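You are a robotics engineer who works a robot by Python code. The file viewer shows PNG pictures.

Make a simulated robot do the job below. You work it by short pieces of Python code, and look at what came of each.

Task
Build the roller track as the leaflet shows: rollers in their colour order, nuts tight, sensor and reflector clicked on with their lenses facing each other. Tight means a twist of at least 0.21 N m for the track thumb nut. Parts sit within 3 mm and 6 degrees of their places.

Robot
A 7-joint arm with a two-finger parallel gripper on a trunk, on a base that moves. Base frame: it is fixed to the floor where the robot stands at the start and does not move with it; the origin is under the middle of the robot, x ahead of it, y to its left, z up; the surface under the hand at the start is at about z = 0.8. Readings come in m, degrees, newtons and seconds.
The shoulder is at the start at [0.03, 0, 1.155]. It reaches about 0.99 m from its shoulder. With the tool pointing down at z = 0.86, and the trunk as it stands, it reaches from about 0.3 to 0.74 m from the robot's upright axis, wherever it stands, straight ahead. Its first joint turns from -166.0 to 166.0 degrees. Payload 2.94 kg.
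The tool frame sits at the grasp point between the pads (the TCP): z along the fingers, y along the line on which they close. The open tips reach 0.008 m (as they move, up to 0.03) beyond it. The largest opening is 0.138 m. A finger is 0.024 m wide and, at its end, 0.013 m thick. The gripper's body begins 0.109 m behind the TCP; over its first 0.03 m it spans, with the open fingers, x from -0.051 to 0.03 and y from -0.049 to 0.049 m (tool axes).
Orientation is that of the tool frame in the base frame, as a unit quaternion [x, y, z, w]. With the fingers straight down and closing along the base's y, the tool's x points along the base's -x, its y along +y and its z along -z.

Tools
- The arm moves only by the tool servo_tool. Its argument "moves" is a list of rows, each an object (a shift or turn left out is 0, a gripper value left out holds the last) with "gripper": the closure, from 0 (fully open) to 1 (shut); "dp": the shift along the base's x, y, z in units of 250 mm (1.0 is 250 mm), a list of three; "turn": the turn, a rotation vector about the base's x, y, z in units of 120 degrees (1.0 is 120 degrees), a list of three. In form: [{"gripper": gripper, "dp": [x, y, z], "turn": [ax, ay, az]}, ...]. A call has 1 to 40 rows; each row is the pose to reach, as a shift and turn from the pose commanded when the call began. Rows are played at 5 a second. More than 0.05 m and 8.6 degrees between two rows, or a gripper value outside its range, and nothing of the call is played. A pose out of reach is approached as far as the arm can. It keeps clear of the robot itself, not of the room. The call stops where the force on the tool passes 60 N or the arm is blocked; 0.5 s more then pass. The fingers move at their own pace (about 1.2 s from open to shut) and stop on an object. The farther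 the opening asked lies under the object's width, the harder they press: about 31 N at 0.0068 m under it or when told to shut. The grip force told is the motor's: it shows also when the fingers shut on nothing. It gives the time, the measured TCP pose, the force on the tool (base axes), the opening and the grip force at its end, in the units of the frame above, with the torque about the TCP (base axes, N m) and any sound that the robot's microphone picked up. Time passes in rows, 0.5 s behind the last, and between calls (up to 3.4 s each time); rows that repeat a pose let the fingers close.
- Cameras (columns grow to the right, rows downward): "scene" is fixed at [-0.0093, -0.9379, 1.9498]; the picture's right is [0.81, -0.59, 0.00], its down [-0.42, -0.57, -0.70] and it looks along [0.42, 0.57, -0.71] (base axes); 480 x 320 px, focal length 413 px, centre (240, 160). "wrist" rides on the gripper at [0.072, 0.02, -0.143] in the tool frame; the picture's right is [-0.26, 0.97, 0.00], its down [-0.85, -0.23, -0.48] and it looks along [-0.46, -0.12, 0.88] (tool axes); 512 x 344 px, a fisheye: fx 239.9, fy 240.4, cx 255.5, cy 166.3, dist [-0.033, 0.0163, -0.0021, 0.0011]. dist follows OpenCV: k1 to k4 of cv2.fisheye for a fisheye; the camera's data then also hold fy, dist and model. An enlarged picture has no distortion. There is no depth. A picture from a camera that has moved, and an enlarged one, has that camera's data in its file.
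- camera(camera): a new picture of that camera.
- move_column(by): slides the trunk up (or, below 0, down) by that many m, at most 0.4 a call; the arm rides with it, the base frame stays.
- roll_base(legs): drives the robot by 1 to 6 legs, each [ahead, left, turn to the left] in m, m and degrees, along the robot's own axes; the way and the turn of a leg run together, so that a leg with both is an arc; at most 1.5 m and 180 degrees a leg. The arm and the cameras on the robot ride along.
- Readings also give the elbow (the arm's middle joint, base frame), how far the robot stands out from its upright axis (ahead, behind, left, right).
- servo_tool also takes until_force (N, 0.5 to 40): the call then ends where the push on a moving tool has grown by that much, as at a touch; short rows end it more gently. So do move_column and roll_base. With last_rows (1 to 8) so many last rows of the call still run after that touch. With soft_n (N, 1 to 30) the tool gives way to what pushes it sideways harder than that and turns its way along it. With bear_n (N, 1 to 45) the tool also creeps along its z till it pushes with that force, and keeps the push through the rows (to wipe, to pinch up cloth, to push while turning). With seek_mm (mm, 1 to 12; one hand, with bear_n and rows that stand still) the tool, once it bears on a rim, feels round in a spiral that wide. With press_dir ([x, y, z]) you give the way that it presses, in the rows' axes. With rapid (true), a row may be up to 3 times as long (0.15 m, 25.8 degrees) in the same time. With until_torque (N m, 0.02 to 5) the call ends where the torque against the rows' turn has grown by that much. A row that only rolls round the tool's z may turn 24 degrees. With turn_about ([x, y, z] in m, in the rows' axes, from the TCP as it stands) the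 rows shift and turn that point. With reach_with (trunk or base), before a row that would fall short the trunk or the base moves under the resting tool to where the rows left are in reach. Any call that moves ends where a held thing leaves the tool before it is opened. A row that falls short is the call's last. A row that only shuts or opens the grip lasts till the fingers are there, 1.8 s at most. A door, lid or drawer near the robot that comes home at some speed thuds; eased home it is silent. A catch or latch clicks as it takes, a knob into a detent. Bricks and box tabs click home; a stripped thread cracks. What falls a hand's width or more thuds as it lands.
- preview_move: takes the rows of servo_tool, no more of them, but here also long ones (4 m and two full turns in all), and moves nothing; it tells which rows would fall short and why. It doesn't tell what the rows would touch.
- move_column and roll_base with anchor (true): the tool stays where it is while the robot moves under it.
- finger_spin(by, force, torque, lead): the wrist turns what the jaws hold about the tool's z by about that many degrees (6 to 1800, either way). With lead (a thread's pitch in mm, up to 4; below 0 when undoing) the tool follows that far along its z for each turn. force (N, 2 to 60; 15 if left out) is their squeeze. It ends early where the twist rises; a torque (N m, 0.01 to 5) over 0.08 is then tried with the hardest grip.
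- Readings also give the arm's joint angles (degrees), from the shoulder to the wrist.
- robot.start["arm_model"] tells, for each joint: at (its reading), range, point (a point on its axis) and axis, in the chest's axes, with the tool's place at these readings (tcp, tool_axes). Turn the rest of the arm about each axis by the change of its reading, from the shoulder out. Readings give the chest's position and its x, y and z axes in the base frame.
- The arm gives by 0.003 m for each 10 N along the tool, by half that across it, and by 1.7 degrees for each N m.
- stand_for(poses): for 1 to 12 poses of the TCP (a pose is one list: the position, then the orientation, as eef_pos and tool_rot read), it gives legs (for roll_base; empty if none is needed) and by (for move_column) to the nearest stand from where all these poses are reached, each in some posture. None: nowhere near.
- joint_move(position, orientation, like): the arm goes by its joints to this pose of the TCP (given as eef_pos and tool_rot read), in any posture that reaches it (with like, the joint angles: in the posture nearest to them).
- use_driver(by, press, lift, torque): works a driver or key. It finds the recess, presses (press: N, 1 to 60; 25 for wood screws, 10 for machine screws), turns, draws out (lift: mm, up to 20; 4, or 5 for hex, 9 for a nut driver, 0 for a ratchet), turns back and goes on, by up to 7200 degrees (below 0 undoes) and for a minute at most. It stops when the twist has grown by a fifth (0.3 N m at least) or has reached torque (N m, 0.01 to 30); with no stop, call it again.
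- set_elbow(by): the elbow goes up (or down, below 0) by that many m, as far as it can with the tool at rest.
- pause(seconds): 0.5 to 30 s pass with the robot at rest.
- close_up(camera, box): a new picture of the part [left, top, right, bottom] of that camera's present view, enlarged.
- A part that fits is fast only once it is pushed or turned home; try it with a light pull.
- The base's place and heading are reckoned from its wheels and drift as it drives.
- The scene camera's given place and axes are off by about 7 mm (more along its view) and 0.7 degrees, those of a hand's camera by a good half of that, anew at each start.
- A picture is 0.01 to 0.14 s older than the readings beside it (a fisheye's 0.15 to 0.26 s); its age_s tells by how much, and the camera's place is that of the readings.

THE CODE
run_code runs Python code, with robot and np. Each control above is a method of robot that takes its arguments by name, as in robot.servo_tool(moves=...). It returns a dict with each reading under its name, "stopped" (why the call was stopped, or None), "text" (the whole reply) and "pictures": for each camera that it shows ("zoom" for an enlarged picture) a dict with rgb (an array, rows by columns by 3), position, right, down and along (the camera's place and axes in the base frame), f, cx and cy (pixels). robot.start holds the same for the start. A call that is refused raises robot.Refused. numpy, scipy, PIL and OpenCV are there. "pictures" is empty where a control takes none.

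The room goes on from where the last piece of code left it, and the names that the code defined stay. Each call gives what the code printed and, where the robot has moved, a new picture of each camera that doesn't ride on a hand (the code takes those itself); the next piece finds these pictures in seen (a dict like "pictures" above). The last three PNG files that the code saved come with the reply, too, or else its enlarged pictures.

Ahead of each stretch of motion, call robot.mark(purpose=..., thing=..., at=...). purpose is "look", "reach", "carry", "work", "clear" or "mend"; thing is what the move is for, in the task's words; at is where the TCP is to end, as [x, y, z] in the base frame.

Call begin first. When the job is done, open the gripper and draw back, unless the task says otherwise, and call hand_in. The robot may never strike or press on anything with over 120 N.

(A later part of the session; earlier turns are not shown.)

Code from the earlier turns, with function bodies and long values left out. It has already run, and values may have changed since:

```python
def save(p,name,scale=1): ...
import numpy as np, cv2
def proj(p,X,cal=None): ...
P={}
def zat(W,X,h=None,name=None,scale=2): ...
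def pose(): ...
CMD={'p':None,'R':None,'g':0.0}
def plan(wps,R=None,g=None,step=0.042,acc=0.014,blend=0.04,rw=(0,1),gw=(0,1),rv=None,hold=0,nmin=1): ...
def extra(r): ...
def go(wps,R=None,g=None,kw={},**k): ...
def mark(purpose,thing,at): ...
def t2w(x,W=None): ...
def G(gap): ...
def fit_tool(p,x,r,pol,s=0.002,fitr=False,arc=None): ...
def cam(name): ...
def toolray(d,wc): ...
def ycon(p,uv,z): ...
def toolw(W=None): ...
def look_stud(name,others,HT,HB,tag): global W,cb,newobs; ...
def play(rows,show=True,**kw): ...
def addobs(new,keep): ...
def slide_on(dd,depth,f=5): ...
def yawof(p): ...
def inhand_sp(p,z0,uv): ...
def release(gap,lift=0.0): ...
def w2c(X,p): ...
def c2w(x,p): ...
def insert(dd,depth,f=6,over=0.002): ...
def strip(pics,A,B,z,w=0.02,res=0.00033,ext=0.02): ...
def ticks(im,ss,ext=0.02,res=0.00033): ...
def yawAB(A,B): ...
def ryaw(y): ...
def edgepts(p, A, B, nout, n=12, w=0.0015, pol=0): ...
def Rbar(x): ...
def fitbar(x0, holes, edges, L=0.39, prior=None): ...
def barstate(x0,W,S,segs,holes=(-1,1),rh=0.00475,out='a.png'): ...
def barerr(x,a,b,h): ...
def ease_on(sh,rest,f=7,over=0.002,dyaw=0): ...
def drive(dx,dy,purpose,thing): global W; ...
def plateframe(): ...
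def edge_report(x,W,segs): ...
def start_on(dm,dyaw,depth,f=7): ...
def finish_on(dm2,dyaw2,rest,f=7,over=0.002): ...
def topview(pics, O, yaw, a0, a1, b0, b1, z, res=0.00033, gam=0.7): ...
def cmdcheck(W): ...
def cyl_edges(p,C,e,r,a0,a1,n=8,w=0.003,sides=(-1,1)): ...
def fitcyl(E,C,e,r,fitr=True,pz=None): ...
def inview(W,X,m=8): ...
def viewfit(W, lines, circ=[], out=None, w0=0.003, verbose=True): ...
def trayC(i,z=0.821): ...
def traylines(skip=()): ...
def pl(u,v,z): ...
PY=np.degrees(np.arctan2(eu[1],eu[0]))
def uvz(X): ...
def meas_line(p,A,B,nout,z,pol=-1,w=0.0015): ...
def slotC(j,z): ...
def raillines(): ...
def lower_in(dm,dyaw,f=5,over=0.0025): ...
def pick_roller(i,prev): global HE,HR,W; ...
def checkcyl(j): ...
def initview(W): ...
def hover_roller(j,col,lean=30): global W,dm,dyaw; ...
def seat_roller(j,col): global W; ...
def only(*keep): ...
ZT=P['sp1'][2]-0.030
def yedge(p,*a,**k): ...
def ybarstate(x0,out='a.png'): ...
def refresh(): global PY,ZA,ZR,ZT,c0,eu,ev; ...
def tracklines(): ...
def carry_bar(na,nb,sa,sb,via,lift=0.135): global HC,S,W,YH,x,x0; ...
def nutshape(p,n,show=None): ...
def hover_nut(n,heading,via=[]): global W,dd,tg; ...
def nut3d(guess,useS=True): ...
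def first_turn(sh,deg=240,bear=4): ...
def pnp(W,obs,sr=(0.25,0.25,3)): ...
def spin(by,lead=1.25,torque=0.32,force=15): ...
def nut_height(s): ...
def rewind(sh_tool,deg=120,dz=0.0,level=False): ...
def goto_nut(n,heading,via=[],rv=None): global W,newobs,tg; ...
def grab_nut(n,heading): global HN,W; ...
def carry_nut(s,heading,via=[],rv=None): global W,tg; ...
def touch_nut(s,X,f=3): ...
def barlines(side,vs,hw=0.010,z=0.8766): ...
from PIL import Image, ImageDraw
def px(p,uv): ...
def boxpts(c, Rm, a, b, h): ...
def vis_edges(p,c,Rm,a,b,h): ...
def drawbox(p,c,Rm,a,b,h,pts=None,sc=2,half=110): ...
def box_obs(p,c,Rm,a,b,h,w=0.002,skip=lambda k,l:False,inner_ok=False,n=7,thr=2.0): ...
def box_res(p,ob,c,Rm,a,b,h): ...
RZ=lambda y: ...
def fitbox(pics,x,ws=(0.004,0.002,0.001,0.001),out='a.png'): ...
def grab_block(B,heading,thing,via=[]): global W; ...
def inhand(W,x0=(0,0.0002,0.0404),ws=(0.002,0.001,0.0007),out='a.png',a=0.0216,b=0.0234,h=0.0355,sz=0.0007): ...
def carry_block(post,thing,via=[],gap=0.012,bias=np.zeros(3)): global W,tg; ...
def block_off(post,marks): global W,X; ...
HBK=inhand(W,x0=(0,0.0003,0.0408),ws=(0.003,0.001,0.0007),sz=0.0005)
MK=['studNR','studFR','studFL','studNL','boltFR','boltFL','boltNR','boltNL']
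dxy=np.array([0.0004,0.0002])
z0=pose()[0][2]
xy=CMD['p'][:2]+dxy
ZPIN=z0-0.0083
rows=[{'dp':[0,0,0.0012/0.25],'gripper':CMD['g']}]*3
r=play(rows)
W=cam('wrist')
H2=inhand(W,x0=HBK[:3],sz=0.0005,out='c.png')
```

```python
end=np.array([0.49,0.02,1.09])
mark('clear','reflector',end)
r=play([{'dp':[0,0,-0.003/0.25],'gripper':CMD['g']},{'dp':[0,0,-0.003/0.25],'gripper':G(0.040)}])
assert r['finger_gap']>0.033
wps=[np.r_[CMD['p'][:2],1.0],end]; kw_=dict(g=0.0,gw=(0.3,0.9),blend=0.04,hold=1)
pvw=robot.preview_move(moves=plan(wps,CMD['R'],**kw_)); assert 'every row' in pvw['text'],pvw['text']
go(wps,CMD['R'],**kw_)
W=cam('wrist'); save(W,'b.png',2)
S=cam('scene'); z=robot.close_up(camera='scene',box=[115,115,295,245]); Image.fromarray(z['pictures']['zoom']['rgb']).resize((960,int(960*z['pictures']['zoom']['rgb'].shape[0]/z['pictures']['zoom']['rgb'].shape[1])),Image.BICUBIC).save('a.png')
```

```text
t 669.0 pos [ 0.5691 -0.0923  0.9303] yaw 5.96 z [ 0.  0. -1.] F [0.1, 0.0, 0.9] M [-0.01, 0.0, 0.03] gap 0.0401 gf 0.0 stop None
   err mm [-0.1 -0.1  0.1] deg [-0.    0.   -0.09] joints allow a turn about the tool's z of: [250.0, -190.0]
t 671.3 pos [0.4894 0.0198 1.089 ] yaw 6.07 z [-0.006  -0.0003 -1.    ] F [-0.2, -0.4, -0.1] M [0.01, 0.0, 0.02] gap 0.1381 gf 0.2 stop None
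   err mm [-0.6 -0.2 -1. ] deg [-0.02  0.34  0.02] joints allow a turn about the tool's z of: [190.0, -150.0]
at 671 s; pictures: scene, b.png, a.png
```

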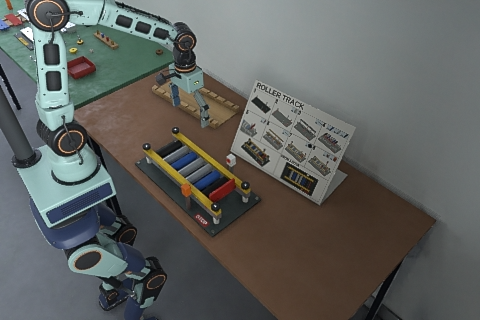

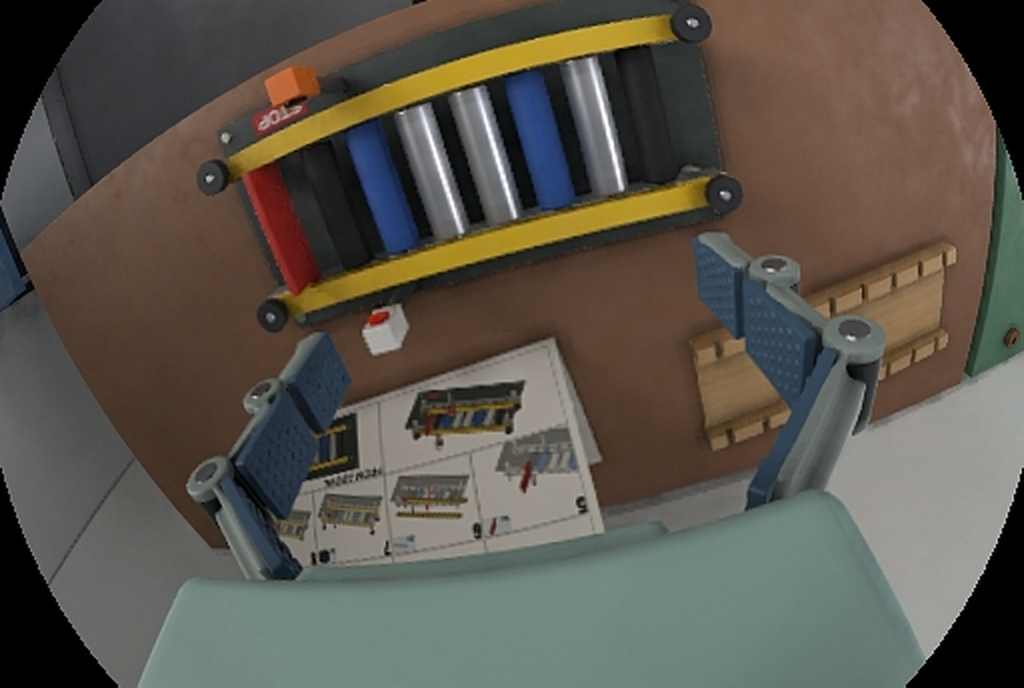

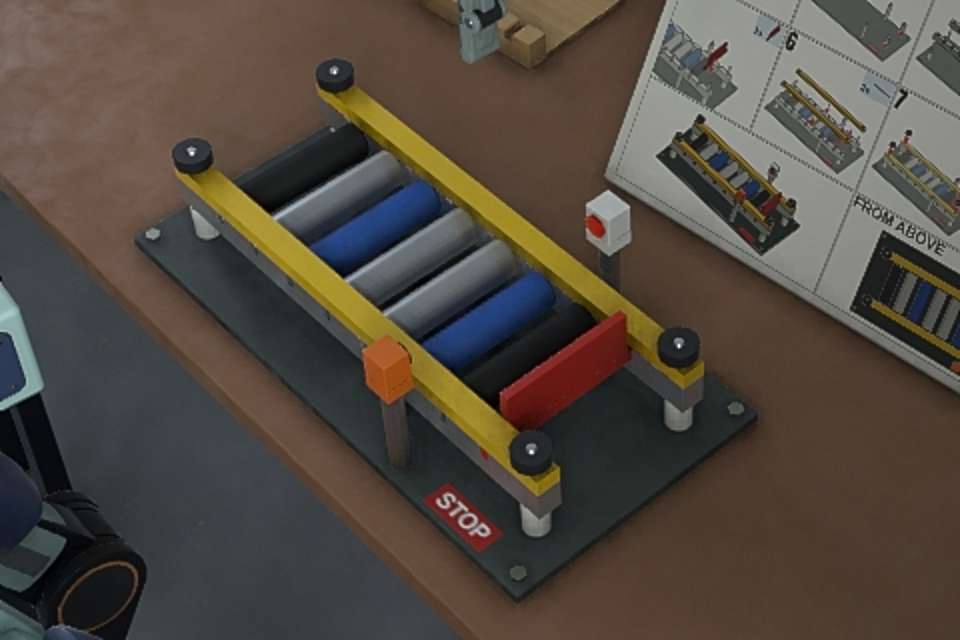

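```python
viewfit(W,[],['studNR','studFR','studFL','studNL','boltNR'],w0=0.004)
ZT0=ZT; ZT=0.8888
try:
    bs=fitbox([zat(W,P['postN']+[0,0,0.01],43),zat(S,P['postN']+[0,0,0.01],20)],[*P['postN'][:2],6.8,0.0216,0.0234,0.0355],ws=(0.0015,0.001,0.0007),out='a.png')
    br=fitbox([zat(W,P['postF']+[0,0,0.01],43),zat(S,P['postF']+[0,0,0.01],20)],[*P['postF'][:2],6.8,0.0216,0.0234,0.0355],ws=(0.0015,0.001,0.0007),out='b.png')
finally: ZT=ZT0
print((bs[:2]-P['postN'][:2])*1e3,bs[2]-PY,(br[:2]-P['postF'][:2])*1e3,br[2]-PY)
pa=zat(W,pl(0,-0.154,0.88),60); qa=zat(S,pl(0,-0.154,0.88),35)
ims=[]
for p in (pa,qa):
    im=Image.fromarray(p['rgb']); dr=ImageDraw.Draw(im)
    for u in np.linspace(-0.054,0.054,19):
        for v in (-0.154-0.003,-0.154+0.003):
            a,b=proj(p,pl(u,v,0.901)); dr.ellipse([a-1,b-1,a+1,b+1],fill=(0,255,255))
    ims.append(np.array(im.resize((int(512*im.size[0]/im.size[1]),512))))
Image.fromarray(np.hstack(ims)).save('c.png')
```

```text
viewfit edges 0 med 0.00 out 0 circ ['studNR', 'studFR', 'studFL', 'studNL', 'boltNR'] [0.1  0.07 0.07 0.04 0.03] v [0.01 0.   0.02] [-0.21  2.4  -0.06] sd [0.53 0.64 0.24] True
box [ 0.3735 -0.1132  6.5135  0.0215  0.0232  0.0358] off [[0.0, -0.3, 1.1], [-0.0, 0.3, 0.0]] med 0.06631004094531058
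box [ 0.5721 -0.0895  6.6694  0.0214  0.0233  0.0358] off [[-0.3, -0.3, 0.8], [0.3, 0.3, 0.2]] med 0.06416488249429615
[0.0732 0.4641] -0.3278637597050871 [-0.18    0.4939] -0.1719354362920944
at 671 s; pictures: a.png, b.png, c.png
```

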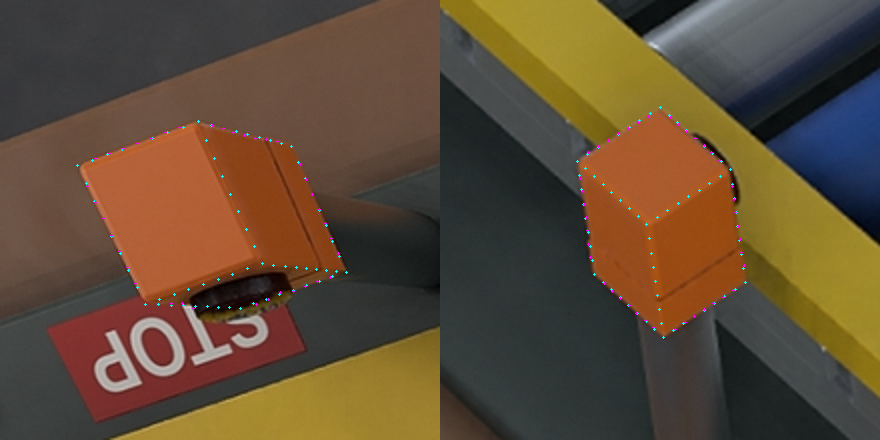

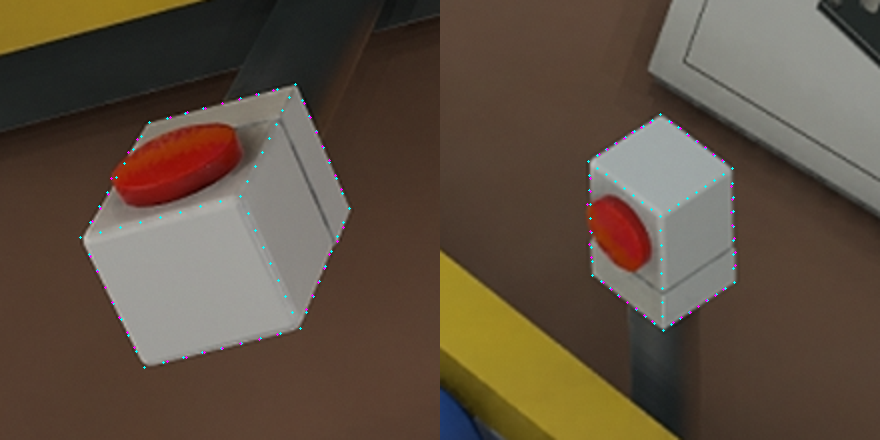

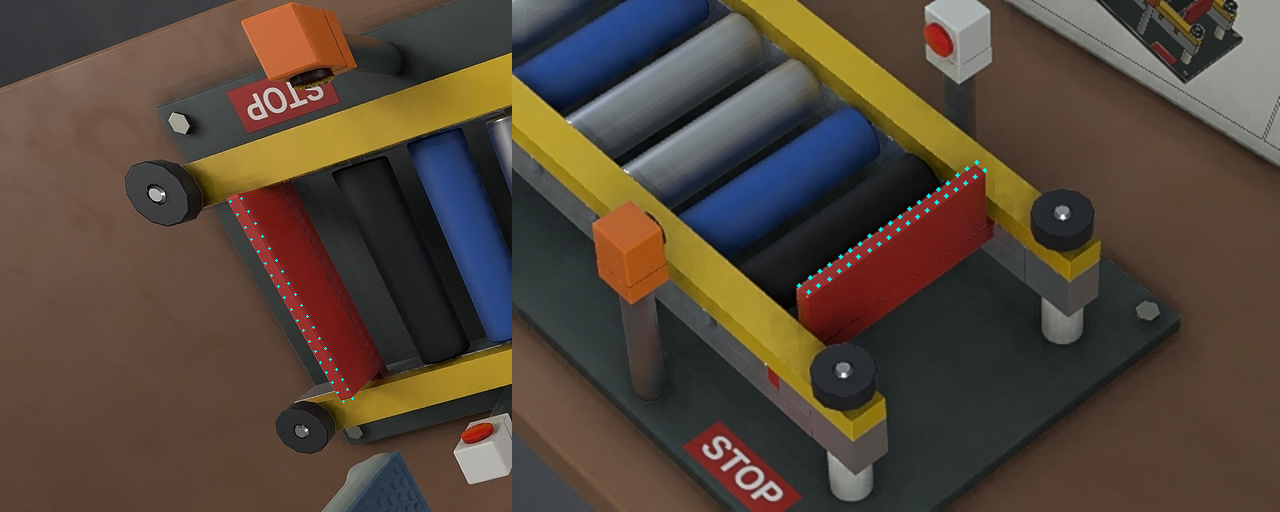

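Request:
hand_in()

```text
Handed in.
```

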